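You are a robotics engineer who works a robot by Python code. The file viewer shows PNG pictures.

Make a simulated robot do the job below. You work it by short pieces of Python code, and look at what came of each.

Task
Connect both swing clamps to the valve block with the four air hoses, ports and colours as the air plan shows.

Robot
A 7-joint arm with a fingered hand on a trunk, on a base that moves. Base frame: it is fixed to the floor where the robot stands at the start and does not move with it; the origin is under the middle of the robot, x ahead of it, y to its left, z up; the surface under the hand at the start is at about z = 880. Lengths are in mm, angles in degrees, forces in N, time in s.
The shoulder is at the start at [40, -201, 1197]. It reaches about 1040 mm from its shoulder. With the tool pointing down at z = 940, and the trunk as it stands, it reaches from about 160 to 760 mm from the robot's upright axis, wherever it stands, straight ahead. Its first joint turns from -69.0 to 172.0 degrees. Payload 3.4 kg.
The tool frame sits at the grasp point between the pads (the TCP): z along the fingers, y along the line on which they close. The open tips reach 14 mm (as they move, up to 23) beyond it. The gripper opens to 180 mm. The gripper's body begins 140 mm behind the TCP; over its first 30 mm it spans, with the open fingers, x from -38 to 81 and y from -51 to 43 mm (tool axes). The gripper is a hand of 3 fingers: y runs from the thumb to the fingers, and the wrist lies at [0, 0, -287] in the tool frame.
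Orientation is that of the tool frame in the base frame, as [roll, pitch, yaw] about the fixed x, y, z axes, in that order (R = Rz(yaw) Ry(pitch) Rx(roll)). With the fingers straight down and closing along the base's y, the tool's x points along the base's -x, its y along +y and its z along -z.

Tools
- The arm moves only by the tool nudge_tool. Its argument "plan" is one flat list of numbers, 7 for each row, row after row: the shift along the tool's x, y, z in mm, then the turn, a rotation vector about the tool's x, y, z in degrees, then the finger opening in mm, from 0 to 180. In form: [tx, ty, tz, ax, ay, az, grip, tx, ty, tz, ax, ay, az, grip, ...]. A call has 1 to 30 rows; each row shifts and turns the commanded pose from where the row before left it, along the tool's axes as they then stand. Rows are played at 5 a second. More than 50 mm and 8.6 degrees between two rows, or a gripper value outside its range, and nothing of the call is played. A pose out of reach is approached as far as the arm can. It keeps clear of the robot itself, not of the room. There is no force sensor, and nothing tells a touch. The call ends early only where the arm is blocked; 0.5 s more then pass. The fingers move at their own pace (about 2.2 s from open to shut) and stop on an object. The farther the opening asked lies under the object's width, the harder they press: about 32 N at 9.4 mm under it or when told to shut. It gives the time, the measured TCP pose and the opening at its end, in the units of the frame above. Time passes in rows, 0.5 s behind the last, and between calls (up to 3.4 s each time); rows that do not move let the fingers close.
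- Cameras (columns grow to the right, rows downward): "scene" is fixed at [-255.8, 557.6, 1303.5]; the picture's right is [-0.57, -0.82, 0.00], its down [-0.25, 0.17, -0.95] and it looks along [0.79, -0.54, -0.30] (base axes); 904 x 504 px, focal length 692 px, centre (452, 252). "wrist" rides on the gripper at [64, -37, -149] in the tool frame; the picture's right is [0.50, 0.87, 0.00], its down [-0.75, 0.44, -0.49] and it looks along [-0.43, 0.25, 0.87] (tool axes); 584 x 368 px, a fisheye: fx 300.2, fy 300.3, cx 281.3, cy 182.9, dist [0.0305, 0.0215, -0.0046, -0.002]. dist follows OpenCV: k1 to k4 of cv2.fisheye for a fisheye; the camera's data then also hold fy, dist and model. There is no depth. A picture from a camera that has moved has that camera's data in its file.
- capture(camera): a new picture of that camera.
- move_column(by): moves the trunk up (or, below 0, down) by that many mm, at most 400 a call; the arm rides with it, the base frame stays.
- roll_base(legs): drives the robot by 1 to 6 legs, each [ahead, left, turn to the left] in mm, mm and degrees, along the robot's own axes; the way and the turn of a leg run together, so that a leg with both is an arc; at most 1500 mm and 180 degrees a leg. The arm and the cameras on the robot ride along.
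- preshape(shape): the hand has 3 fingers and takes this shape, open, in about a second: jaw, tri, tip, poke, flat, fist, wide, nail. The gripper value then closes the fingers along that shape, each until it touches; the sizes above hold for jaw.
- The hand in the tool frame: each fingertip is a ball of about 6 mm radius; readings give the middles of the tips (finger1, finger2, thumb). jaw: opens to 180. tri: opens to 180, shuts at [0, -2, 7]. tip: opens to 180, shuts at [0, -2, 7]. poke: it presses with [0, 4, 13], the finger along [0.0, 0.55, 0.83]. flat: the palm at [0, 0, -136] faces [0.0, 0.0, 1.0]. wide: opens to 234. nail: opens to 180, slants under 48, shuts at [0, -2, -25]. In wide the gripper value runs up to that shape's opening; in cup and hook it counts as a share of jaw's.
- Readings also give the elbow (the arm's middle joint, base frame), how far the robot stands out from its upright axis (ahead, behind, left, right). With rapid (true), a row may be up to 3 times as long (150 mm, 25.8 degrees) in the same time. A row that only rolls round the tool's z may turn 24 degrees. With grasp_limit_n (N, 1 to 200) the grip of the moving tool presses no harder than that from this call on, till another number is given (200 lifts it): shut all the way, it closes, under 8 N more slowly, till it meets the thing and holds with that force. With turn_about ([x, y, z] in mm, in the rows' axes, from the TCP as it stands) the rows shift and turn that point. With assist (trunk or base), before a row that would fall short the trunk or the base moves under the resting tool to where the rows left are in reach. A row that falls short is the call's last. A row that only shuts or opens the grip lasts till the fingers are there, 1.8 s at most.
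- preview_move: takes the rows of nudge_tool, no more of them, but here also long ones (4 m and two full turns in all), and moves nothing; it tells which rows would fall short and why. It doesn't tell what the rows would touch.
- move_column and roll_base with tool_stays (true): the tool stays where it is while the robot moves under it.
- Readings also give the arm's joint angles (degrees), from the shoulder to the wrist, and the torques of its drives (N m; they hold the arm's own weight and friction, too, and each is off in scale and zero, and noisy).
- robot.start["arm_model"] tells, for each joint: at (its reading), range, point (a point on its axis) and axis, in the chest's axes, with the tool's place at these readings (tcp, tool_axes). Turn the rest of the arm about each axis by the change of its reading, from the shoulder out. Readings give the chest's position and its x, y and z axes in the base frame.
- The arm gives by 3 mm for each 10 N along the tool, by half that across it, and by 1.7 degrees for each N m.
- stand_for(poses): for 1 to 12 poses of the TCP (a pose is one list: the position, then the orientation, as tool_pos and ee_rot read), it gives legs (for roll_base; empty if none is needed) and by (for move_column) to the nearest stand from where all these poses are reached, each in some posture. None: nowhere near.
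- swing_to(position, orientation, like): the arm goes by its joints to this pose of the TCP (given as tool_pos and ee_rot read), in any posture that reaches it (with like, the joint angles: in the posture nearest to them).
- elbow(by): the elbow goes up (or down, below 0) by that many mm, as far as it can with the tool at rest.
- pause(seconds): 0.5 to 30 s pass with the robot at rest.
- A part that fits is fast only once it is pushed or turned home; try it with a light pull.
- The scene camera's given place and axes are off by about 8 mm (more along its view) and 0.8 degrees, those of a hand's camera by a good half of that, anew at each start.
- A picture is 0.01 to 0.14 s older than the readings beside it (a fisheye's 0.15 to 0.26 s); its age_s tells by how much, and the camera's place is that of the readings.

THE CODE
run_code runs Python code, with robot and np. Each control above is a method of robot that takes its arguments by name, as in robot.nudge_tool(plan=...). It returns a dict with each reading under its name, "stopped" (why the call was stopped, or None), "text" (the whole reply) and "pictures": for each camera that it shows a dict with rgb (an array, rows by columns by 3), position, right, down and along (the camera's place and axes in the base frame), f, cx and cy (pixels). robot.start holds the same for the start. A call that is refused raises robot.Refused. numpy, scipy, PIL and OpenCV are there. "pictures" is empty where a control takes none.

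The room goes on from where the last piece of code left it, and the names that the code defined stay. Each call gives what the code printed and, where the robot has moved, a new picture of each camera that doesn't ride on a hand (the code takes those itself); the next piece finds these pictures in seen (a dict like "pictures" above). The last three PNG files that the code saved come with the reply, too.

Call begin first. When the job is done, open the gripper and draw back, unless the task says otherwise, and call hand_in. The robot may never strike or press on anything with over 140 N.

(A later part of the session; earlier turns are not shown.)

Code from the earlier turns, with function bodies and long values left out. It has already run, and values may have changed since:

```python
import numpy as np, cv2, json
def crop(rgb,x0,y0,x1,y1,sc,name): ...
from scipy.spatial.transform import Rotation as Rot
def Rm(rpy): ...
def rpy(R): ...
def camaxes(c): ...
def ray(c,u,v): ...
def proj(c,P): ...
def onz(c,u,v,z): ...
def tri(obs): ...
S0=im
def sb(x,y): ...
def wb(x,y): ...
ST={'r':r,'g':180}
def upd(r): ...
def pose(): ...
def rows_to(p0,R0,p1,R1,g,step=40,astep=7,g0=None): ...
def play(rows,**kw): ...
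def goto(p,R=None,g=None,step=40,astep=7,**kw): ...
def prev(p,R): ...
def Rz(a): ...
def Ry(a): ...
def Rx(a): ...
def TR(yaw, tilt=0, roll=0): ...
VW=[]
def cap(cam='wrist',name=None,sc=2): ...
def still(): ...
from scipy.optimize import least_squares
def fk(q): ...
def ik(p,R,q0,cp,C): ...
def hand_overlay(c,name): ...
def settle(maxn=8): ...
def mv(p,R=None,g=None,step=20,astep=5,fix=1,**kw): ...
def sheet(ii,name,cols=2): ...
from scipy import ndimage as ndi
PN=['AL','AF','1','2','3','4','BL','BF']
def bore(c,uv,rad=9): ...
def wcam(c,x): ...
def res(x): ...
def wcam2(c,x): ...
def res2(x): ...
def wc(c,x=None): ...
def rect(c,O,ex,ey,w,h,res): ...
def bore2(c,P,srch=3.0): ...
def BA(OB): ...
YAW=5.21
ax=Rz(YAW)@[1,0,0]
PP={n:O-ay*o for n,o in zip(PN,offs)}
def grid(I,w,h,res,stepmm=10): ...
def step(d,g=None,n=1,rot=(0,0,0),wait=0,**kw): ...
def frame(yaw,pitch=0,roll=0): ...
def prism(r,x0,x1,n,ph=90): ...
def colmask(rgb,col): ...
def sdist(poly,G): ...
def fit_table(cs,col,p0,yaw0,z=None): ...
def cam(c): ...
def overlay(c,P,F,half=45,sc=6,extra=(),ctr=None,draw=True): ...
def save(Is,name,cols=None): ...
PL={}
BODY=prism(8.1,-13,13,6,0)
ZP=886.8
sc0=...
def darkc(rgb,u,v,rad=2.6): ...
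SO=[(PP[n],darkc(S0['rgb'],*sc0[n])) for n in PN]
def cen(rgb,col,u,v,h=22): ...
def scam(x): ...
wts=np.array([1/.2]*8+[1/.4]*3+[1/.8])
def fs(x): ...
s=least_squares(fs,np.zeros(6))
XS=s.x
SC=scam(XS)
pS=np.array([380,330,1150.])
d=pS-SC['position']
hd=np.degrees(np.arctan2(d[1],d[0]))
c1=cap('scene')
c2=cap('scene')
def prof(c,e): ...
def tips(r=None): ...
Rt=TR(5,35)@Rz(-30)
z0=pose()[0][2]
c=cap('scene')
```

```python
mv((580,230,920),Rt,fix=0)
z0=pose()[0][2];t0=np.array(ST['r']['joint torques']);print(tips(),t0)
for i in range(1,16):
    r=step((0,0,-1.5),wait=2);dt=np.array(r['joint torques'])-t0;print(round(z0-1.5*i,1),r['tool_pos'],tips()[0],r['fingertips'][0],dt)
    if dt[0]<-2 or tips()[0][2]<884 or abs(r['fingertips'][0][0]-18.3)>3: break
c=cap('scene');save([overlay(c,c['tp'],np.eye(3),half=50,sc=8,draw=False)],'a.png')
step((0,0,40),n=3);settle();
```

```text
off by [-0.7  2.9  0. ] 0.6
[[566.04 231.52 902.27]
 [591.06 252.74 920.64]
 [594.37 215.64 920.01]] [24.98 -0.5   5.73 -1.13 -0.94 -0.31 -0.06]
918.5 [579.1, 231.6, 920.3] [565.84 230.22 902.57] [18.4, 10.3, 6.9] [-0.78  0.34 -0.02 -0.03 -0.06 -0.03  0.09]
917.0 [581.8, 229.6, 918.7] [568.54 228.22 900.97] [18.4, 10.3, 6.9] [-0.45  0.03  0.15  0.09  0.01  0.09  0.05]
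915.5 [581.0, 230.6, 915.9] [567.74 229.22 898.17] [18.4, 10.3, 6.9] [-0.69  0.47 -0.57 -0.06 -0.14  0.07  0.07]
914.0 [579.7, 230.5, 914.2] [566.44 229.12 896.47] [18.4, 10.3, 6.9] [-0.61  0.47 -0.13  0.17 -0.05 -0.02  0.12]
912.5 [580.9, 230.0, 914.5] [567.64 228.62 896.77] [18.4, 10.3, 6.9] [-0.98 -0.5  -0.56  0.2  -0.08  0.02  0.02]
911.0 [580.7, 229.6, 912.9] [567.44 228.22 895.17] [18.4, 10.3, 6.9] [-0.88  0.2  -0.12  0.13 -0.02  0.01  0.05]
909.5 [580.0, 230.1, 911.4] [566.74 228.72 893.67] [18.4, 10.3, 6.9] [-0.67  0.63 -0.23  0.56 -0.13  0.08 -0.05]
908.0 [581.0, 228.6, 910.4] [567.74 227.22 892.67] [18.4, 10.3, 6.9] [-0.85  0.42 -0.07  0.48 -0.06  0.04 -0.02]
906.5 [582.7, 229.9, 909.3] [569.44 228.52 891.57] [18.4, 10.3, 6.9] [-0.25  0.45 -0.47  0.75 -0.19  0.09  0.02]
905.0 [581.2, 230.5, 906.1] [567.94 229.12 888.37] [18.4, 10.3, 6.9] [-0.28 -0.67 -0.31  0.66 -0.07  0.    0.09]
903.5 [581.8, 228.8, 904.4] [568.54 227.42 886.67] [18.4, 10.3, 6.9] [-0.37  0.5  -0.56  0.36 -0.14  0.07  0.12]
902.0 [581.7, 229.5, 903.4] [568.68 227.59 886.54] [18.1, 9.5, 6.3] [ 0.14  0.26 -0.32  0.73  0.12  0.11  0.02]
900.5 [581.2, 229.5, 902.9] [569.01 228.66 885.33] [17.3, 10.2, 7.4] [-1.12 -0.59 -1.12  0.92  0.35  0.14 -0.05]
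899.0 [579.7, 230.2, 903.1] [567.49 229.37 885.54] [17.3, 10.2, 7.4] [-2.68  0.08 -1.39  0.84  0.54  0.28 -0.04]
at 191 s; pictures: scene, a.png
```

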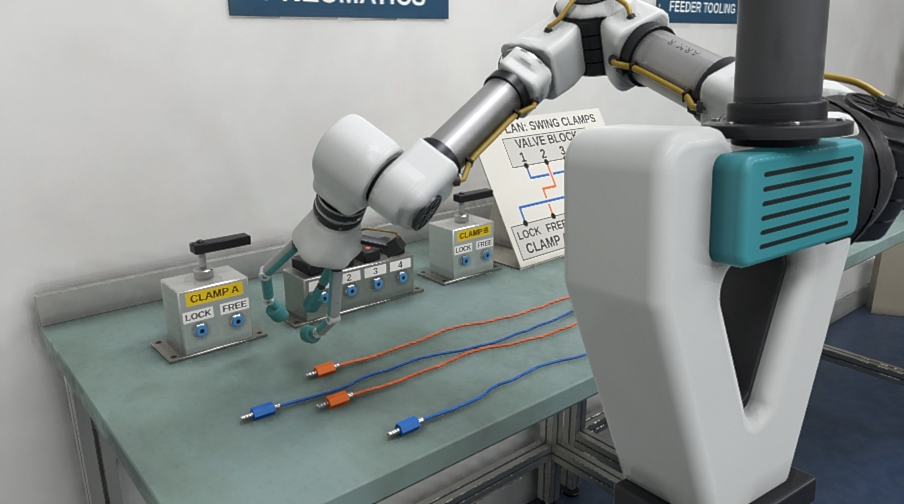

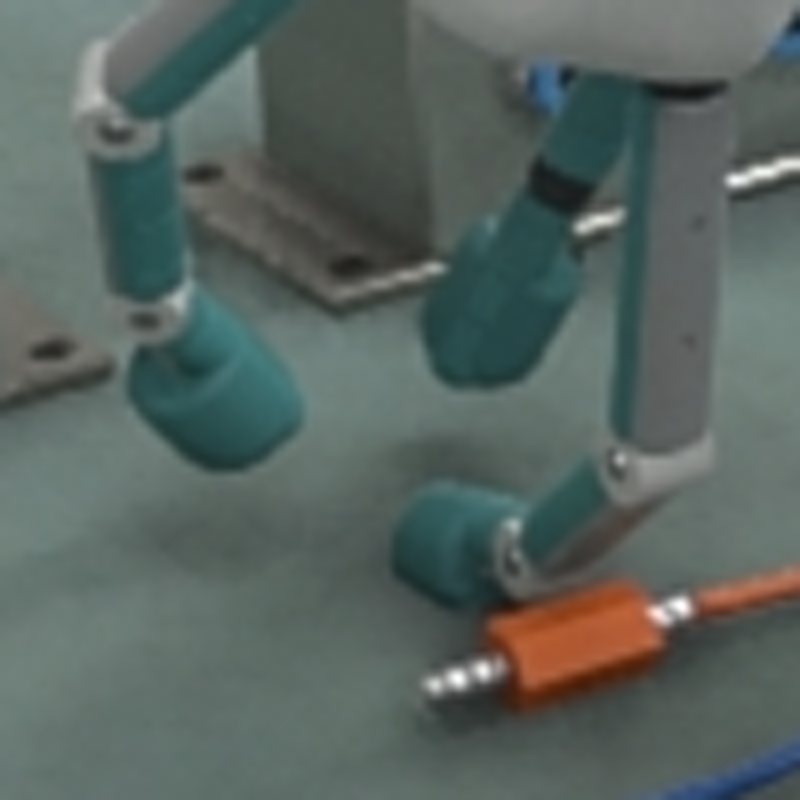

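```python
r=ST['r'];C=np.array(r['chest axes']).T;cp=np.array(r['chest position']);print(cp,r['joint angles'])
def GR(psi,th=50,al=-90,pitch=0): return TR(psi,th+pitch)@Rz(al)
tg=[('o1',(509,232,887),93),('b1',(453,337,887),93),('o2',(427,253,887),93),('b2',(328,215,887),93),('o1r',(543,-336,887),-87),('b1r',(481,-238,887),-87),('o2r',(461,-323,887),-87),('b2r',(388,-349,887),-87)]+[(n,PP[n]-ax*d,YAW) for n in ('AL','1','4','BF') for d in (13,60)]
rng=np.random.default_rng(0)
for al in (-90,30):
  for dcp in ([0,0,0],[0,0,120]):
    print('al',al,dcp)
    for n,p,psi in tg:
        best=None
        for q0 in (np.array([127,20,-120,125,80,-60,0.]),np.array([127,20,-120,125,80,-60,-120.]),np.array([127,20,-120,125,80,-60,120.])):
            q,e,m=ik(p,GR(psi,50,al),q0,cp+dcp,C)
            if best is None or (round(e),-m)<(round(best[1]),-best[2]): best=(q,e,m)
        q,e,m=best;print('  ',n,q.round(),round(e),round(m),'elbow',(C@fk(q)[2][3]+cp+dcp).round())
```

```text
[  16.3  131.9 1195. ] [114.9, 11.9, -117.8, 120.5, 60.0, -70.0, -6.9]
al -90 [0, 0, 0]
   o1 [  97.   39. -108.  114.  114.  -28.  143.] 0 29 elbow [ 351. -287. 1202.]
   b1 [ 117.   14. -130.  117.  136.   -1.  141.] 0 17 elbow [ 389. -138. 1324.]
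   o2 [ 105.   36. -132.  114.  -29.   14.  -78.] 0 15 elbow [ 355. -277. 1233.]
   b2 [ 110.   44. -143.  141.   20.   -8. -133.] 0 3 elbow [ 318. -324. 1247.]
   o1r [ 105.   51. -128.  113.   60. -104.  -29.] 0 11 elbow [ 293. -352. 1223.]
   b1r [ 112.   40. -135.  125.   74. -105.   -9.] 0 10 elbow [ 334. -298. 1269.]
   o2r [ 109.   56. -133.  128.   60. -109.  -19.] 0 6 elbow [ 262. -377. 1232.]
   b2r [ 106.   69. -132.  140.   52. -115.  -20.] 0 0 elbow [ 194. -419. 1204.]
   AL [  95.   -1. -111.  100.   36.  -81.  -70.] 0 22 elbow [ 417.  -32. 1186.]
   AL [  92.   -0. -110.  107.   34.  -89.  -67.] 0 23 elbow [ 416.  -37. 1172.]
   1 [  99.   26. -118.  119.   28.  -74.  -71.] 0 25 elbow [ 390. -213. 1208.]
   1 [  97.   28. -118.  127.   25.  -80.  -69.] 0 17 elbow [ 387. -223. 1199.]
   4 [  97.   49. -117.  124.   22.  -63.  -84.] 0 20 elbow [ 308. -340. 1191.]
   4 [ 79.  54. -99. 132.  18. -73. -92.] 0 12 elbow [ 275. -360. 1122.]
   BF [  92.   71. -110.  119.   27.  -43. -106.] 0 25 elbow [ 184. -424. 1177.]
   BF [  89.   77. -108.  126.   24.  -45. -105.] 0 18 elbow [ 144. -438. 1172.]
al -90 [0, 0, 120]
   o1 [  80.   37. -105.  106.  105.  -27.  137.] 0 35 elbow [ 348. -274. 1227.]
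   b1 [  87.   22. -127.   95.  -27.   11.  -85.] 0 20 elbow [ 393. -189. 1246.]
   o2 [  86.   35. -128.  104.  -32.   12.  -87.] 0 19 elbow [ 357. -268. 1250.]
   b2 [ 34.  49. -71. 136.  59. -47. 160.] 0 8 elbow [ 181. -337. 1079.]
   o1r [  87.   48. -123.  103.   51.  -99.  -26.] 0 16 elbow [ 307. -335. 1263.]
   b1r [  92.   39. -131.  116.   61. -104.   -7.] 0 11 elbow [ 346. -292. 1284.]
   o2r [  86.   54. -125.  118.   48. -105.  -17.] 0 10 elbow [ 275. -365. 1262.]
   b2r [  80.   64. -123.  128.   39. -108.  -16.] 0 7 elbow [ 213. -404. 1251.]
   AL [  72.   -1. -107.   89.   17.  -81.  -77.] 0 22 elbow [ 386.  -34. 1163.]
   AL [  66.    1. -104.   96.   11.  -88.  -79.] 0 24 elbow [ 370.  -43. 1129.]
   1 [  77.   26. -112.  109.   11.  -73.  -76.] 0 35 elbow [ 372. -212. 1197.]
   1 [  77.   27. -115.  116.    9.  -79.  -72.] 0 28 elbow [ 367. -221. 1197.]
   4 [  80.   46. -116.  114.    6.  -59.  -78.] 0 30 elbow [ 309. -325. 1231.]
   4 [  78.   49. -116.  121.    2.  -64.  -78.] 0 23 elbow [ 289. -343. 1222.]
   BF [  69.   67. -100.  108.    9.  -37.  -96.] 0 36 elbow [ 194. -410. 1230.]
   BF [  69.   72. -104.  114.    2.  -38.  -91.] 0 30 elbow [ 164. -425. 1243.]
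al 30 [0, 0, 0]
   o1 [  98.   39. -110.  114.  115.  -28.  -98.] 0 30 elbow [ 352. -286. 1207.]
   b1 [ 83.  30. -97. 120.  78. -34. -64.] 0 24 elbow [ 373. -236. 1121.]
   o2 [  84.   44. -100.  130.   82.  -33.  -70.] 0 14 elbow [ 327. -312. 1137.]
   b2 [ 105.   48. -135.  144.   40.  -15.  -33.] 0 0 elbow [ 308. -338. 1222.]
   o1r [ 105.   51. -128.  113.   60. -104.   91.] 0 11 elbow [ 293. -352. 1223.]
   b1r [ 112.   40. -135.  125.   74. -105.  111.] 0 10 elbow [ 334. -298. 1269.]
   o2r [ 109.   56. -133.  128.   60. -109.  101.] 0 6 elbow [ 262. -377. 1231.]
   b2r [ 106.   69. -132.  140.   52. -115.  100.] 0 0 elbow [ 194. -419. 1204.]
   AL [  89.   -0. -107.   99.   33.  -85.   46.] 0 23 elbow [ 415.  -38. 1154.]
   AL [  92.   -0. -110.  107.   34.  -89.   53.] 0 23 elbow [ 416.  -37. 1172.]
   1 [  91.   28. -110.  119.   26.  -78.   42.] 0 25 elbow [ 385. -222. 1164.]
   1 [  91.   29. -111.  127.   24.  -84.   46.] 0 17 elbow [ 382. -230. 1162.]
   4 [  87.   50. -105.  124.   22.  -67.   29.] 0 20 elbow [ 299. -344. 1149.]
   4 [  95.   52. -117.  132.   18.  -68.   38.] 0 12 elbow [ 290. -357. 1183.]
   BF [  91.   71. -108.  119.   27.  -44.   13.] 0 25 elbow [ 183. -424. 1174.]
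   BF [  97.   77. -117.  126.   23.  -44.   17.] 0 18 elbow [ 147. -438. 1183.]
al 30 [0, 0, 120]
   o1 [  80.   37. -104.  106.  105.  -28. -103.] 0 38 elbow [ 347. -274. 1225.]
   b1 [  74.   27. -105.  111.   71.  -25.  -69.] 0 33 elbow [ 365. -218. 1186.]
   o2 [  78.   39. -111.  120.   73.  -21.  -73.] 0 24 elbow [ 333. -290. 1215.]
   b2 [  77.   48. -123.  133.   37.  -18.  -47.] 0 11 elbow [ 292. -338. 1216.]
   o1r [  86.   48. -121.  103.   50. -100.   94.] 0 15 elbow [ 304. -337. 1257.]
   b1r [  92.   39. -130.  116.   61. -104.  113.] 0 11 elbow [ 345. -293. 1283.]
   o2r [  86.   54. -125.  118.   48. -105.  103.] 0 10 elbow [ 275. -365. 1262.]
   b2r [  80.   64. -123.  128.   39. -108.  104.] 0 7 elbow [ 213. -404. 1250.]
   AL [  66.   -0. -100.   88.   11.  -82.   36.] 0 23 elbow [ 369.  -35. 1127.]
   AL [  63.    1. -101.   95.    8.  -89.   38.] 0 24 elbow [ 360.  -43. 1111.]
   1 [  67.   27. -100.  108.    8.  -76.   34.] 0 36 elbow [ 346. -216. 1144.]
   1 [  66.   29. -103.  116.    5.  -81.   38.] 0 28 elbow [ 341. -228. 1144.]
   4 [ 66.  47. -99. 114.   6. -62.  30.] 0 30 elbow [ 282. -329. 1176.]
   4 [ 61.  51. -96. 121.   2. -66.  30.] 0 23 elbow [ 255. -346. 1163.]
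   BF [  74.   66. -107.  107.    7.  -36.   28.] 0 37 elbow [ 200. -409. 1243.]
   BF [ 63.  72. -97. 115.   4. -39.  26.] 0 29 elbow [ 158. -425. 1233.]
at 191 s; pictures: none, as the robot has not moved
```

```python
mv((500,200,1000),TR(5,20),g=16,fix=0);cE=cap();print(ST['r']['fingertips'])
def inhand(th,al,s=12,rr=15.7):
    G=GR(0,th,al) # tool axes in plug frame
    top=G.T@np.array([np.cos(np.radians(th)),0,np.sin(np.radians(th))])
    pin=np.array([0,0,7.])-top*rr/2
    F=G.T;return pin+F@np.array([13-s,0,0]),F
COL=prism(8,13,21,16)
Is=[]
for th,al in [(50,-90),(60,-90),(40,-90),(50,30),(40,30),(60,30)]:
    p,F=inhand(th,al);P=cE['tp']+cE['tR']@p;Fw=cE['tR']@F
    Is.append(overlay(cE,P,Fw,half=60,sc=3,extra=[prism(8,26,26.1,16)@Fw.T+P],ctr=cE['tp']))
save(Is,'a.png',3)
```

```text
off by [ 2.8 -0.6 -1. ] 0.5
[[12.7, 7.8, 7.0], [-11.8, 6.7, 7.3], [-1.1, -13.6, 6.8]]
at 194 s; pictures: scene, a.png
```

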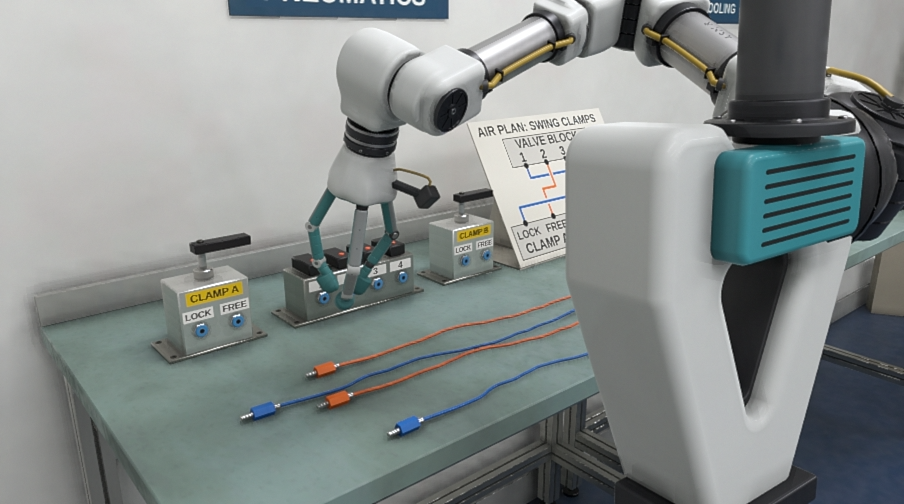

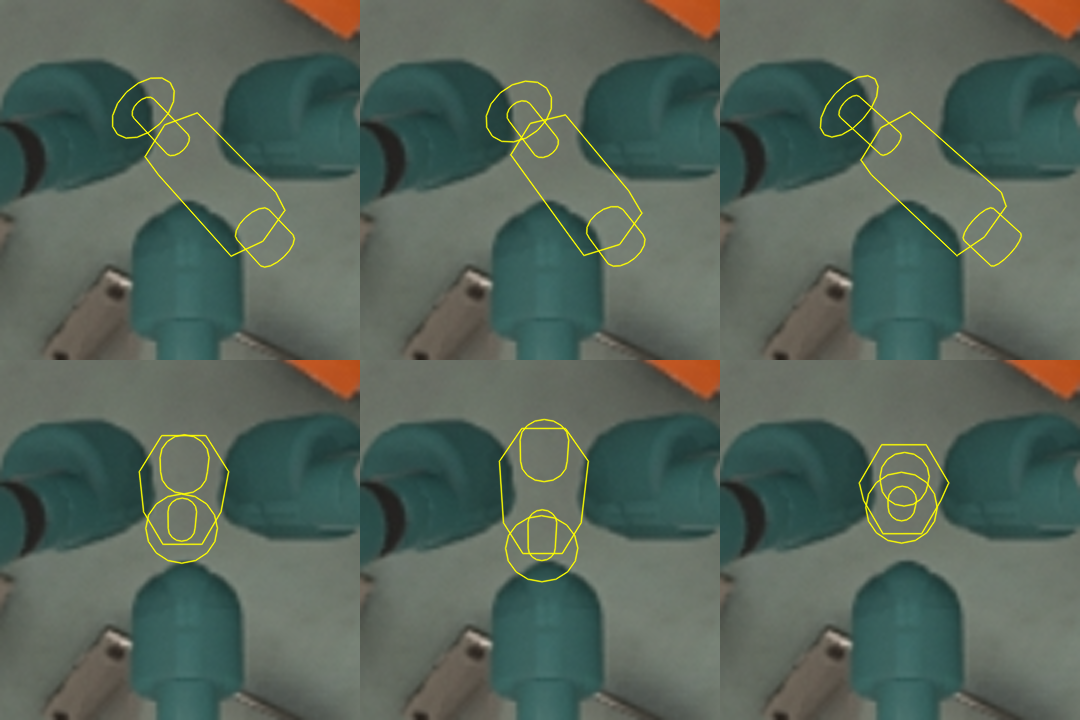

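```python
r=upd(robot.move_column(by=100,tool_stays=True));settle();print(pose()[0],ST['r']['chest position'],ST['r']['joint angles'])
TH=47;AL=30
PIN=np.array([6.8,-3.93,7.0])
def fw(psi): return Rz(psi)@np.array([1.,0,0])
def pickpose(P,psi,s=10,dz=0,th=None):
    R=GR(psi,th or TH,AL);Q=np.array(P)+(s-13)*fw(psi);Q[2]=886.5+dz
    return Q-R@PIN,R
P,psi,_=PL['o1']
p,R=pickpose(P,psi,dz=70)
print(prev(p,R)['text'])
mv(p,R,g=30,fix=0);print(ST['r']['joint angles'])
p,R=pickpose(P,psi,dz=16);mv(p,R,fix=1)
c=cap(name='a.png');cs=cap('scene');print(tips())
print(fit_table([c],'o',P,psi,z=886.5))
save([overlay(c,P,frame(psi),half=60,sc=5),overlay(cs,P,frame(psi),half=60,sc=5)],'b.png')
```

```text
[503.1 198.4 997.9] [-1.8, 129.4, 1298.2] [107.5, 17.1, -114.6, 123.6, 71.4, -69.3, 15.5]
every row is in reach
fingertips at the last pose, as now bent (base frame): [[496.0, 229.0, 958.0], [508.0, 244.0, 973.0], [521.0, 230.0, 958.0]]
[92.0, 36.1, -109.0, 110.6, 110.9, -30.0, -95.2]
[[489.36 226.75 898.85]
 [506.61 249.58 923.57]
 [526.19 229.78 899.51]]
(array([508.2 , 232.06, 886.5 ]), np.float64(92.73394832860119), np.float64(0.2380529354260061))
at 206 s; pictures: scene, a.png, b.png
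```

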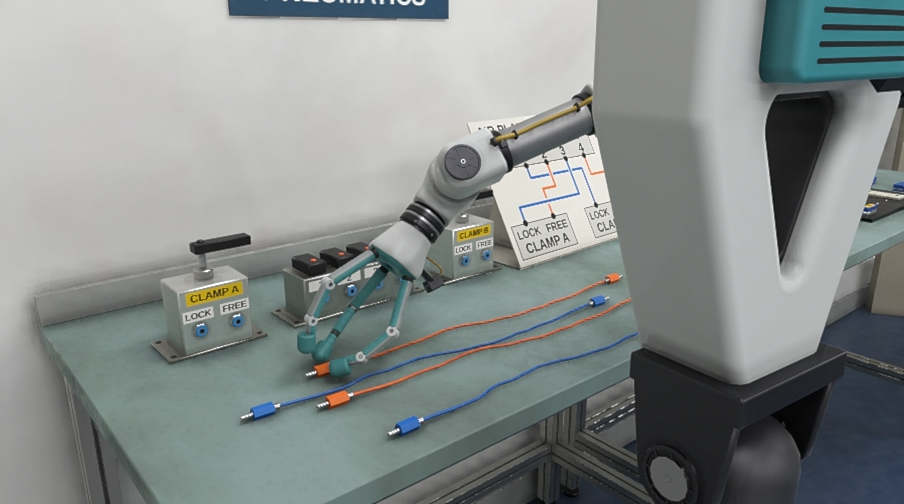

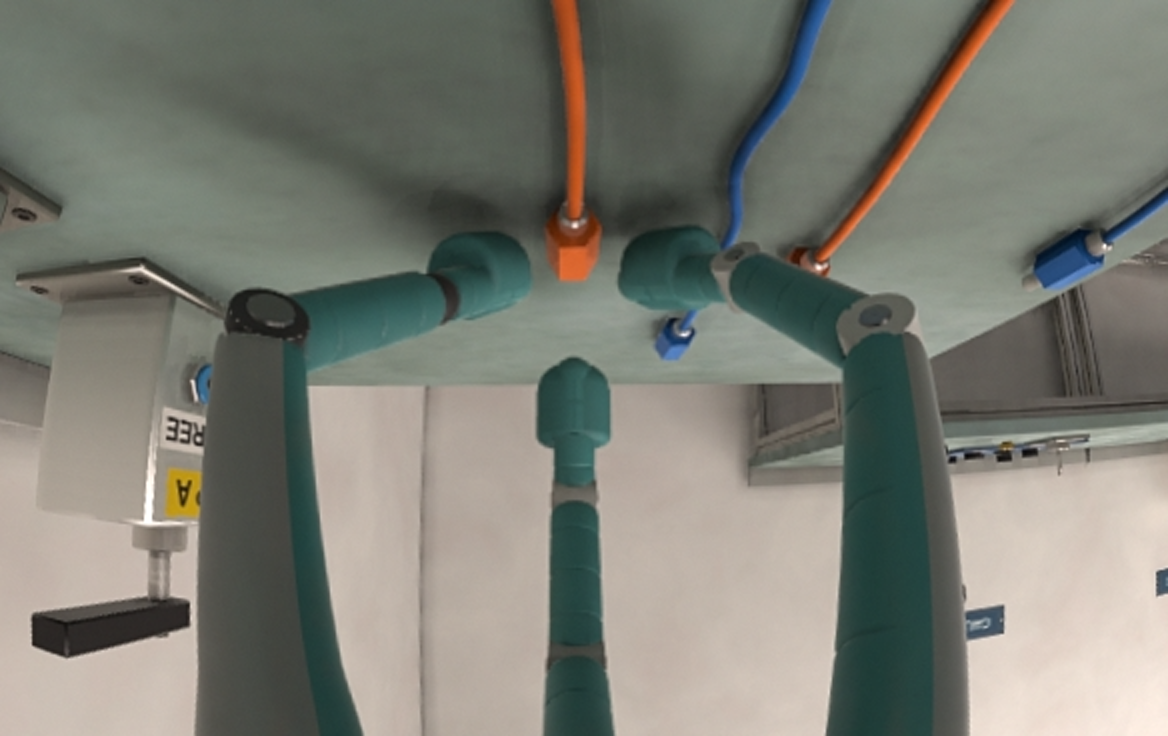

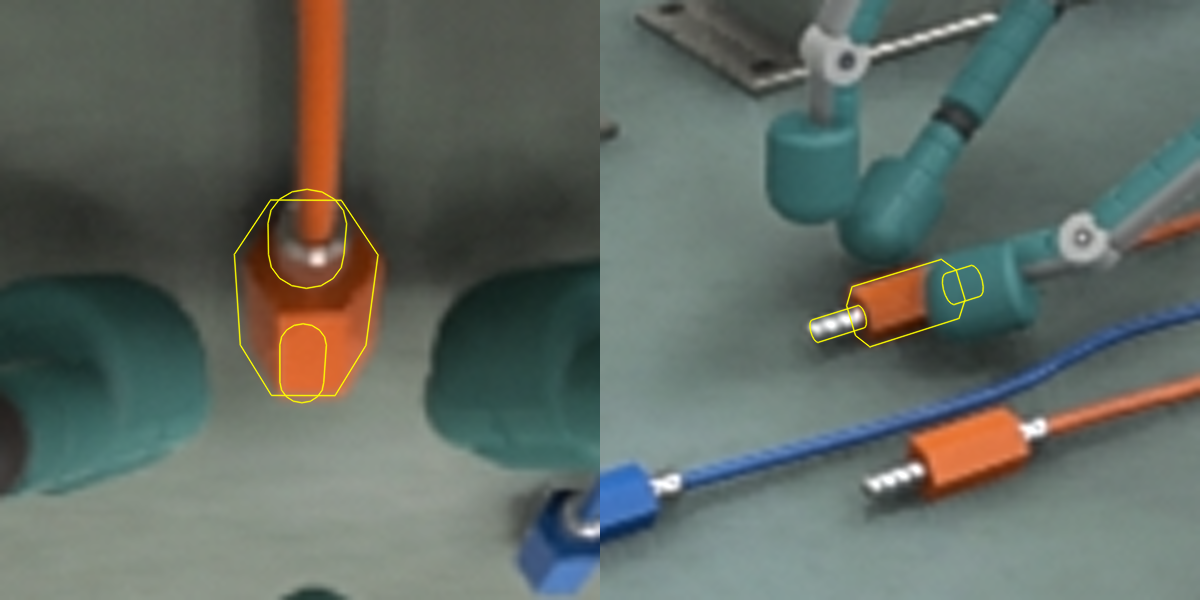

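```python
p,R=pickpose(P,psi,dz=0);print(p,pose()[0])
t0=np.array(ST['r']['joint torques'])
r=step((0,0,-13),g=27,n=3,wait=3);print(r['tool_pos'],tips(),np.array(r['joint torques'])-t0)
r=step((0,0,-1.5),g=27,n=1,wait=2);print(r['tool_pos'],tips(),np.array(r['joint torques'])-t0)
r=step((0,0,0),g=19,wait=2);print(r['tool_pos'],r['finger_gap'],r['fingertips'],tips(),np.array(r['joint torques'])-t0)
r=step((0,0,0),g=10,wait=3);print(r['tool_pos'],r['finger_gap'],r['fingertips'],tips(),np.array(r['joint torques'])-t0)
c=cap();cs=cap('scene')
save([overlay(c,P,frame(psi),half=50,sc=6),overlay(cs,P,frame(psi),half=50,sc=6)],'b.png')
```

```text
[509.26 228.97 897.02] [508.4 230.  912.4]
[509.4, 228.4, 899.7] [[492.2  225.07 887.52]
 [508.88 245.98 908.86]
 [525.75 228.31 888.18]] [-1.61 -0.24 -1.43 -0.75 -0.09 -0.37  0.  ]
[509.2, 228.4, 899.6] [[492.   225.06 887.43]
 [508.7  246.   908.72]
 [525.55 228.26 888.08]] [-2.62  0.11 -2.56 -0.91  0.   -0.85 -0.02]
[509.2, 228.7, 896.9] 20.6 [[12.2, 8.5, 5.3], [-11.9, 6.8, 6.0], [-0.2, -14.9, 5.6]] [[495.76 227.56 888.7 ]
 [508.55 242.42 902.83]
 [522.21 228.51 887.73]] [-0.81 -0.35 -1.03 -0.68 -0.18 -0.24  0.05]
[509.1, 229.8, 898.4] 17.6 [[8.4, 7.7, 6.1], [-0.8, 1.0, 1.8], [-0.3, -7.5, 3.6]] [[498.13 231.37 891.74]
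 [508.52 231.9  898.05]
 [515.72 230.41 893.39]] [-1.6   0.01 -1.98 -0.27 -0.11 -0.76 -0.02]
at 212 s; pictures: scene, b.png
```

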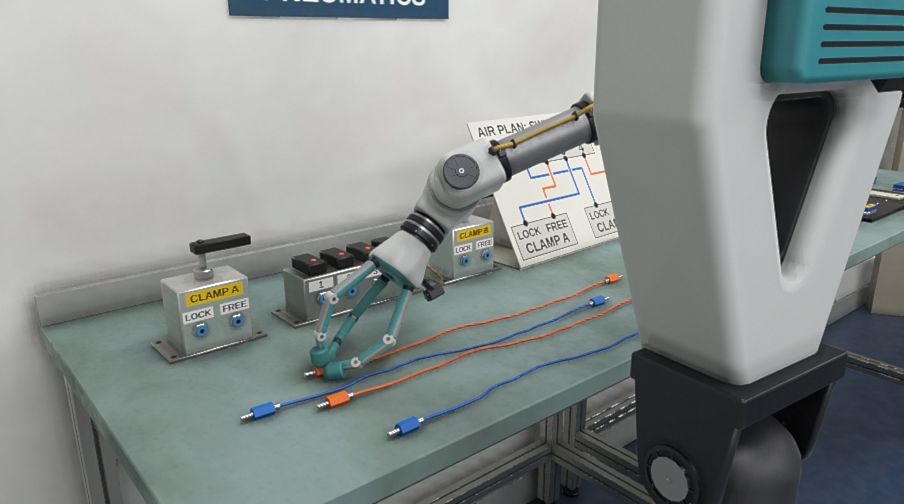

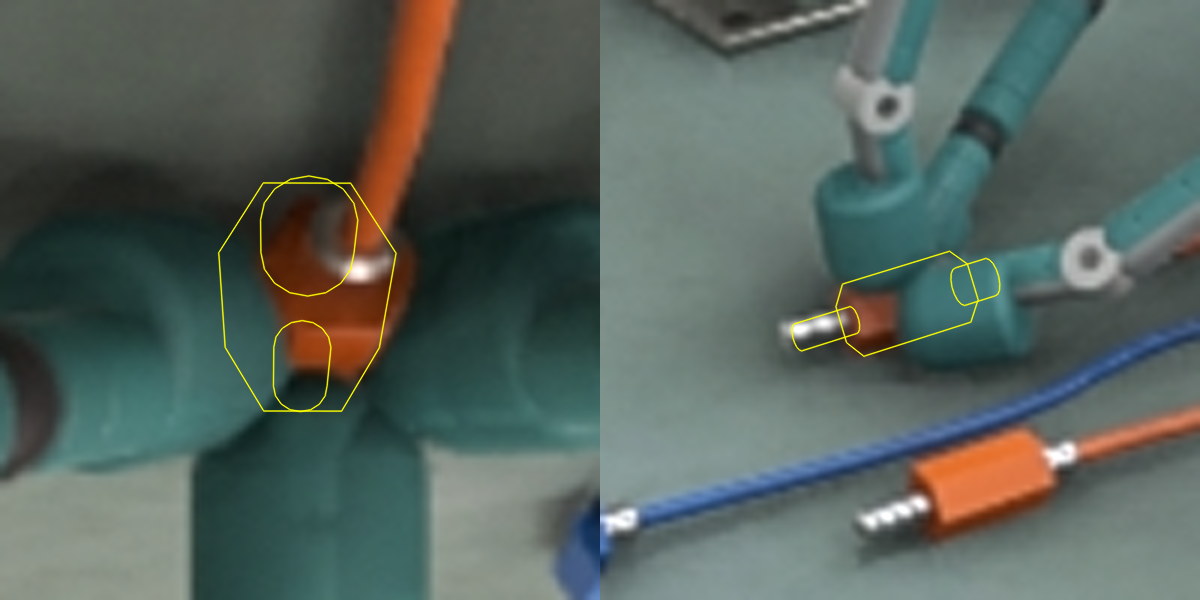

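```python
Is=[]
def look(P,F,half=50,sc=6,draw=True):
    c=cap();cs=cap('scene');return [overlay(c,P,F,half=half,sc=sc,draw=draw),overlay(cs,P,F,half=half,sc=sc,draw=draw)]
r=step((0,0,6),n=3,wait=2);print(r['tool_pos'],r['finger_gap'],r['fingertips'],tips(),np.array(r['joint torques'])-t0)
save(look(P,frame(psi)),'a.png')
print(r['text'])
```

```text
[509.1, 230.3, 904.1] 9.7 [[7.8, 5.8, 7.5], [-7.8, 4.9, 6.4], [0.1, -11.5, 6.5]] [[500.02 232.68 896.18]
 [508.19 241.23 906.46]
 [518.94 231.59 895.38]] [-0.62 -0.13 -0.45 -0.22  0.01 -0.23 -0.06]
t: 213.3
tool_pos: [509.1, 230.3, 904.1]
ee_rot: [151.7, 39.2, -127.3]
finger_gap: 9.7
shape: jaw
fingertips: [[7.8, 5.8, 7.5], [-7.8, 4.9, 6.4], [0.1, -11.5, 6.5]]
joint angles: [84.1, 34.5, -108.6, 105.9, 107.6, -28.2, -99.5]
joint torques: [25.04, -1.07, 6.06, 2.09, -0.57, 0.05, -0.03]
elbow: [345.5, -260.8, 1261.5]
joints allow a turn about the tool's z of: [310.0, -70.0]
trunk travel left (down, up): [-413.0, 130.0]
robot x, y, heading: [-7.6, 135.2, 0.1]
stands out: [585.0, 266.0, 262.0, 474.0]
chest position: [-1.8, 128.0, 1306.0]
chest axes: [[0.9999, -0.0005, -0.0144], [0.0005, 1.0, 0.0036], [0.0144, -0.0036, 0.9999]]
at 213 s; pictures: scene, a.png
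```

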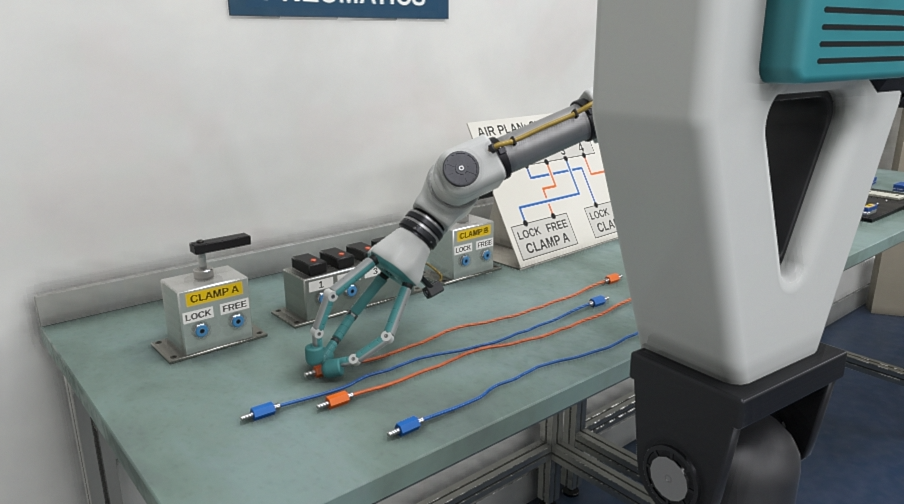

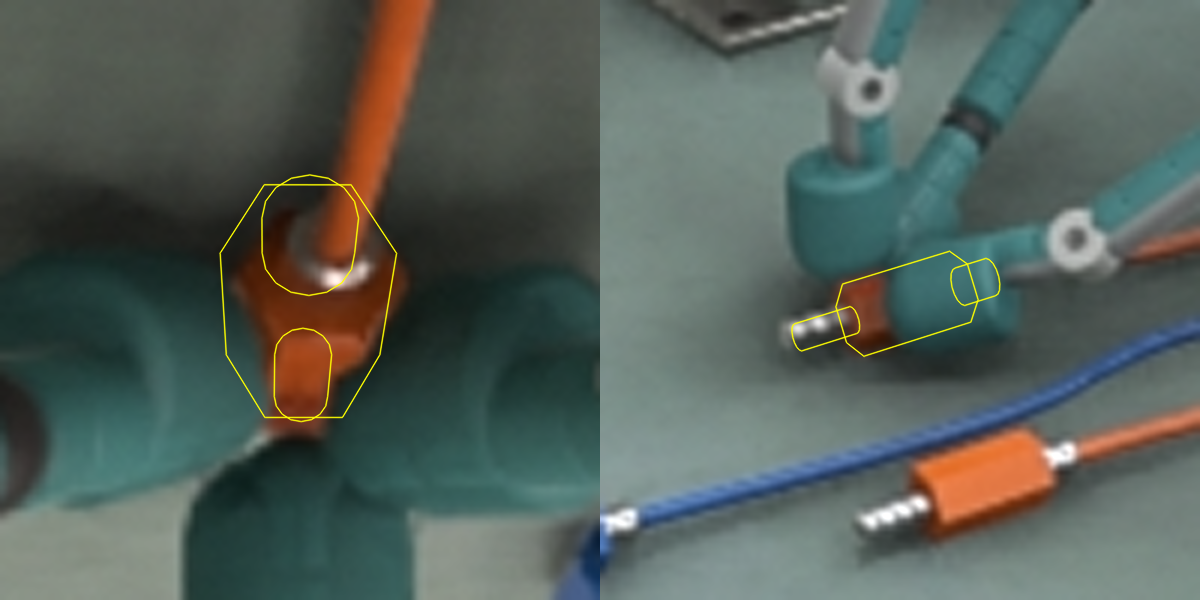

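```python
step((0,0,0),g=30);step((0,0,60),n=4);settle()
mv((509,231,945),TR(93+52,0),g=21,fix=0);cE=cap(name='b.png');print(ST['r']['joint angles'],ST['r']['fingertips'])
def inhandN(az,s=15,side=1):
    # side=1: thumb right of the plug (finger2 opposes); side=-1: thumb left (finger1 opposes)
    G=TR(90-side*az,0);F=G.T
    a=np.radians(az);rr=27/(np.sin(a)+np.sin(np.radians(120)-a))
    th=np.array([0,-rr,7.]);return th+F@np.array([13-s,side*13.5,0]),F
Is=[]
for az_,sd in [(38,1),(45,1),(38,-1)]:
    p,F=inhandN(az_,15,sd);Pw=cE['tp']+cE['tR']@p;Fw=cE['tR']@F
    Is.append(overlay(cE,Pw,Fw,half=85,sc=2,extra=[prism(8,26,26.1,16)@Fw.T+Pw],ctr=cE['tp']))
save(Is,'a.png',3)
```

```text
off by [-0.8 -2.1 -0.8] 0.3
[100.4, 9.5, -110.2, 100.4, 96.2, -69.9, -146.6] [[14.6, 7.7, 7.3], [-15.9, 8.8, 7.4], [0.0, -17.3, 8.0]]
at 221 s; pictures: scene, b.png, a.png
```

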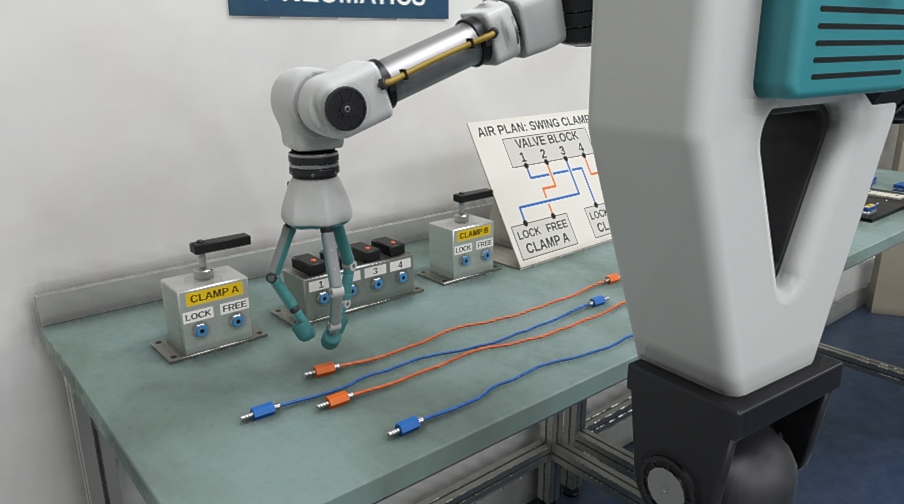

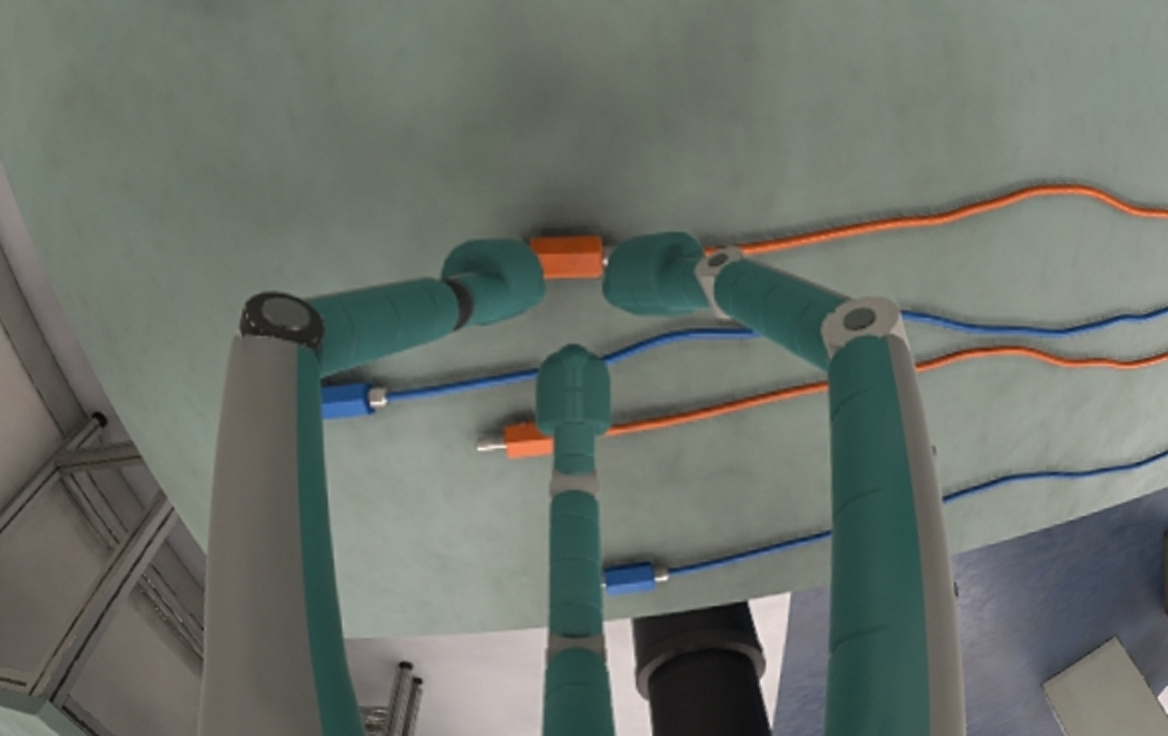

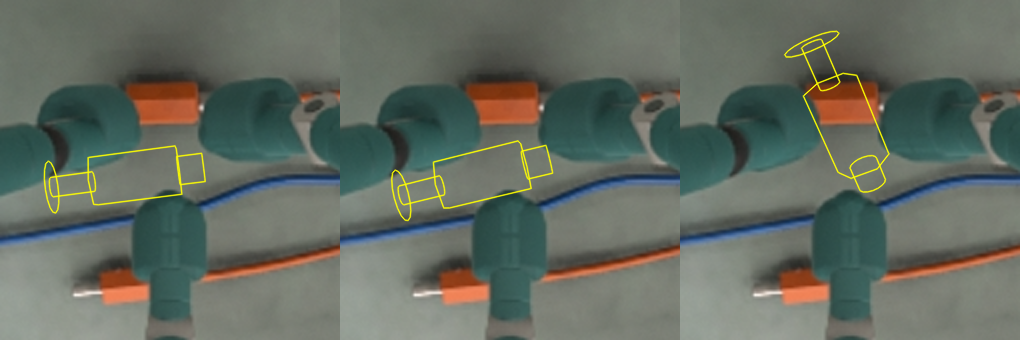

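```python
def pickN(P,psi,az=38,s=16,side=1,dz=0,tilt=0):
    p,F=inhandN(az,s,side);R=frame(psi)@Ry(-tilt)@F.T
    # pivot about the plug's grip point
    Q=np.array([P[0],P[1],886.5+dz]);return Q-R@p,R
step((0,0,0),g=60);mv((509,228,925),TR(93+52,0),fix=0)
c=cap();P,psi,e=fit_table([c],'o',P,psi,z=886.5);print(P,psi,e)
p,R=pickN(P,psi,dz=14);mv(p,R,g=34,fix=1)
save(look(P,frame(psi),half=60,sc=5),'a.png');print(tips(),p)
```

```text
[509.51 231.67 886.5 ] 92.55632955916208 0.09555783203559147
off by [ 0.79 -1.58  1.2 ] 0.4
[[523.92 198.79 900.67]
 [491.62 222.05 901.61]
 [527.58 238.67 900.42]] [513.11 221.58 907.5 ]
at 227 s; pictures: scene, a.png
```

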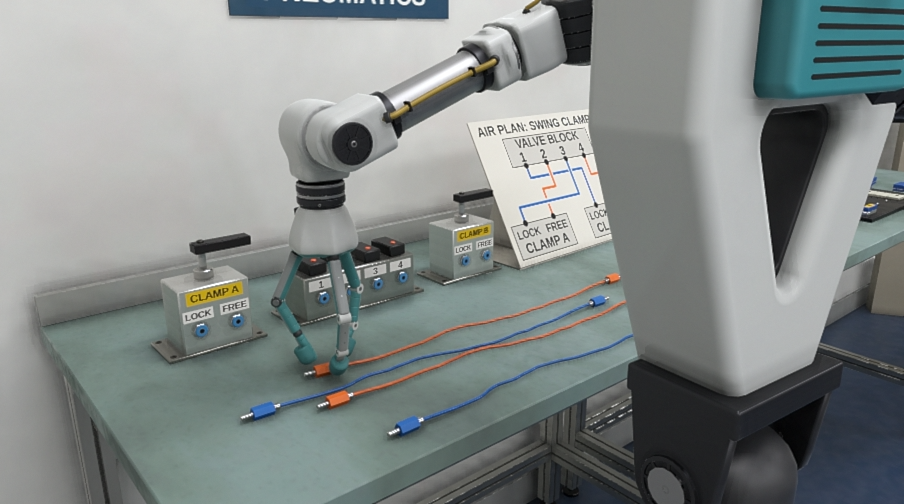

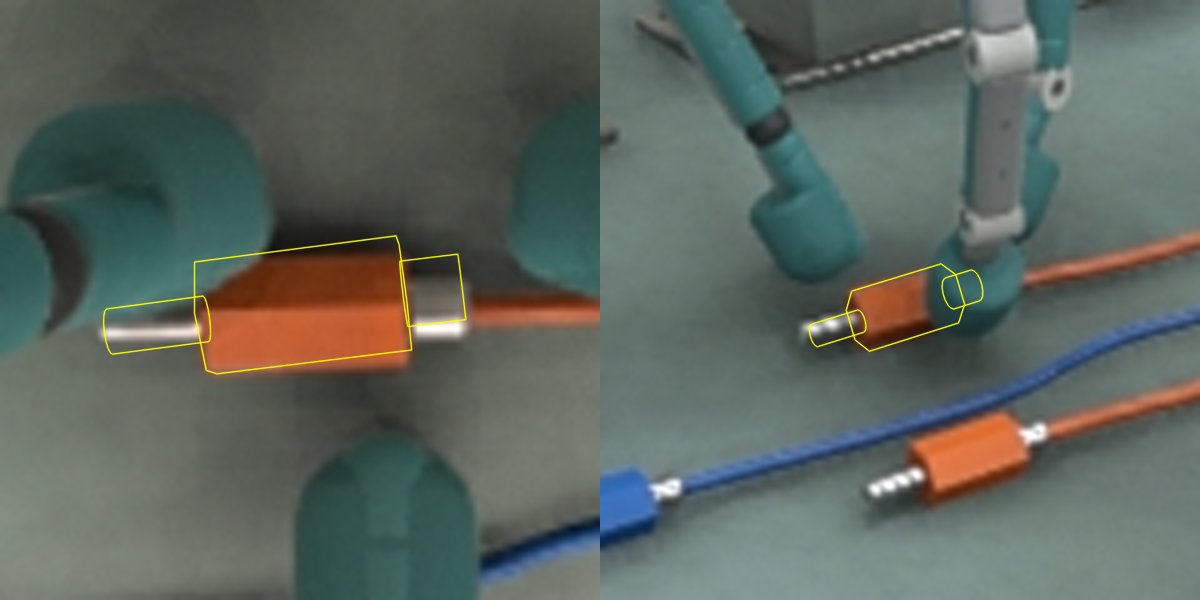

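```python
def sdist(poly,G):
    idx=cv2.convexHull(poly.astype(np.float32),returnPoints=False)[:,0];h=poly[idx];c=h.mean(0)
    e=np.roll(h,-1,0)-h;n=np.c_[e[:,1],-e[:,0]];n/=np.linalg.norm(n,axis=1)[:,None]+1e-9
    n*=np.sign(((h-c)*n).sum(1))[:,None]
    return (G@n.T-(h*n).sum(1)).max(1)
def teal(rgb):
    I=rgb.astype(np.float32);R_,G_,B_=I[...,0],I[...,1],I[...,2];S=R_+G_+B_+20
    return ((G_-R_)/S>0.105)&((B_-G_)/S<0.025)
def lsq(f,x0,h=0.02,**kw):
    def jac(x):
        return np.array([(f(x+h*e)-f(x-h*e))/(2*h) for e in np.eye(len(x))]).T
    return least_squares(f,x0,jac=jac,max_nfev=30,**kw)
def prep(cs,col,V,m=9):
    data=[]
    for c in cs:
        cc=cam(c);uv=proj(cc,V);x0,y0=(uv.min(0)-m).astype(int);x1,y1=(uv.max(0)+m+1).astype(int)
        x0=max(x0,0);y0=max(y0,0);x1=min(x1,c['rgb'].shape[1]);y1=min(y1,c['rgb'].shape[0])
        I=c['rgb'][y0:y1,x0:x1];mk=colmask(I,col);yy,xx=np.mgrid[y0:y1,x0:x1]
        ok=~ndi.binary_dilation(ndi.binary_opening(teal(I)),iterations=2)
        data.append((cc,np.c_[xx[ok],yy[ok]].astype(float),mk[ok]))
    return data
def fit_table(cs,col,p0,yaw0,z=886.5):
    x=np.array([p0[0],p0[1],yaw0,0.3,0.])
    for w in (1.5,0.5):
        data=prep(cs,col,BODY@frame(x[2]).T+[x[0],x[1],z],9 if w>1 else 4)
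        def f(x):
            V=BODY@frame(x[2],0,x[4]).T+[x[0],x[1],z]
            return np.r_[np.concatenate([1/(1+np.exp(np.clip((sdist(proj(cc,V),G)-x[3])/w,-30,30)))-m for cc,G,m in data]),(x[3]-.3)*3,x[4]*.3]
        x=lsq(f,x).x
    return np.array([x[0],x[1],z]),x[2],round(float(np.sqrt((f(x)**2).mean())),3)
c1,c2=VW[-3],VW[-2]
print(fit_table([c1],'o',P,psi),fit_table([c2],'o',P,psi))
P,psi,e=fit_table([c1,c2],'o',P,psi)
save([overlay(c,P,frame(psi),half=50,sc=6) for c in (c1,c2,VW[-1])],'a.png',2)
```

```text
(array([509.54, 231.81, 886.5 ]), np.float64(86.94060641444639), 0.059) (array([508.62, 231.41, 886.5 ]), np.float64(86.25580582657628), 0.114)
at 227 s; pictures: a.png
```

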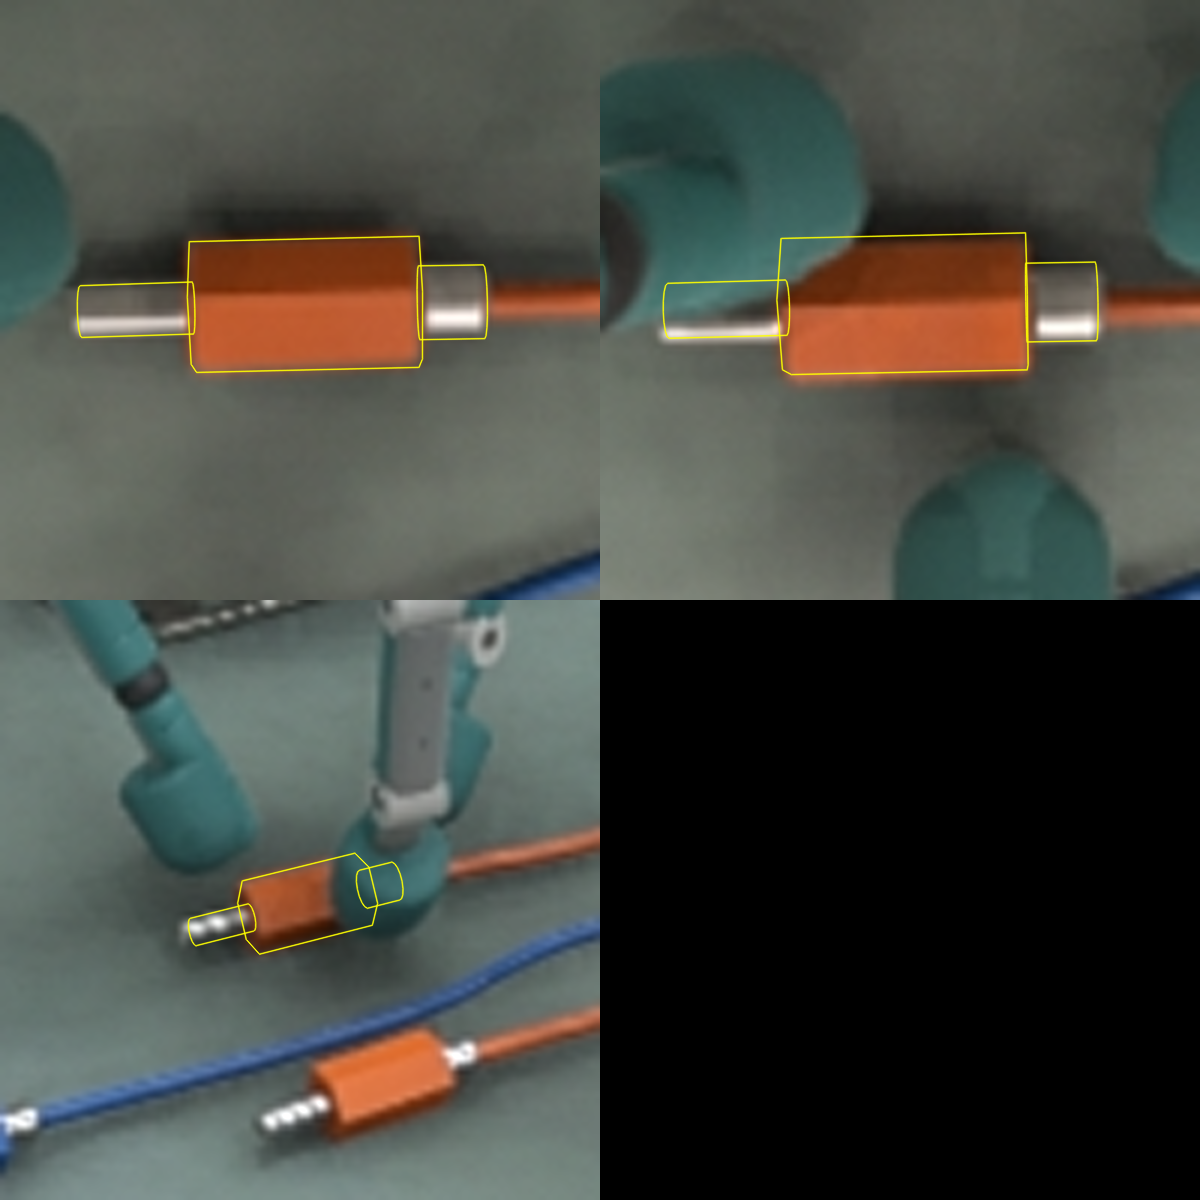

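```python
p,R=pickN(P,psi,dz=14);mv(p,R,g=32,fix=1)
t0=np.array(ST['r']['joint torques'])
def rel(): return ((tips()-P)@frame(psi)).round(1).tolist()
def rep(): r=ST['r'];print(r['tool_pos'],'gap',r['finger_gap'],r['fingertips'],rel(),(np.array(r['joint torques'])-t0).round(1))
rep()
d=pickN(P,psi)[0]-pose()[0];step(d,n=3,wait=3);rep()
for g in (24,19,15):
    step((0,0,0),g=g,wait=2);rep()
save(look(P,frame(psi),half=60,sc=5),'a.png')
```

```text
[512.1, 220.4, 907.5] gap 30.8 [[20.4, 11.6, 8.0], [-18.6, 10.5, 7.8], [-0.4, -22.2, 8.0]] [[-32.6, -12.7, 12.9], [-7.9, 17.4, 13.2], [6.8, -17.1, 13.0]] [0. 0. 0. 0. 0. 0. 0.]
[510.4, 221.6, 894.1] gap 33.6 [[18.9, 10.7, 7.1], [-18.6, 10.5, 7.8], [0.6, -21.5, 6.8]] [[-29.9, -10.3, 0.4], [-6.8, 19.1, -0.2], [6.7, -15.6, 0.8]] [-2.7 -0.1 -1.6 -0.3  0.2  0.  -0.1]
[510.6, 220.5, 893.8] gap 24.0 [[12.9, 5.5, 6.3], [-14.1, 9.3, 6.0], [-0.1, -17.3, 6.1]] [[-23.2, -9.1, 0.9], [-9.7, 14.6, 1.3], [2.7, -12.8, 1.2]] [-1.8  0.6 -1.1  0.4  0.   0.   0. ]
[511.3, 221.3, 894.5] gap 18.3 [[8.6, -0.6, 4.3], [-13.0, 9.9, 6.4], [-0.4, -13.1, 6.2]] [[-14.9, -10.1, 3.7], [-10.0, 13.4, 1.6], [0.5, -10.6, 1.8]] [-2.6  0.1 -1.6  0.2  0.2 -0.2  0. ]
[511.1, 221.1, 894.3] gap 16.8 [[6.0, -2.0, 4.0], [-11.3, 10.4, 6.4], [0.2, -10.5, 4.8]] [[-12.5, -8.7, 3.8], [-11.6, 12.6, 1.4], [-2.2, -9.3, 3.0]] [-2.   0.4 -1.2 -0.   0.1 -0.1 -0. ]
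at 238 s; pictures: scene, a.png
```

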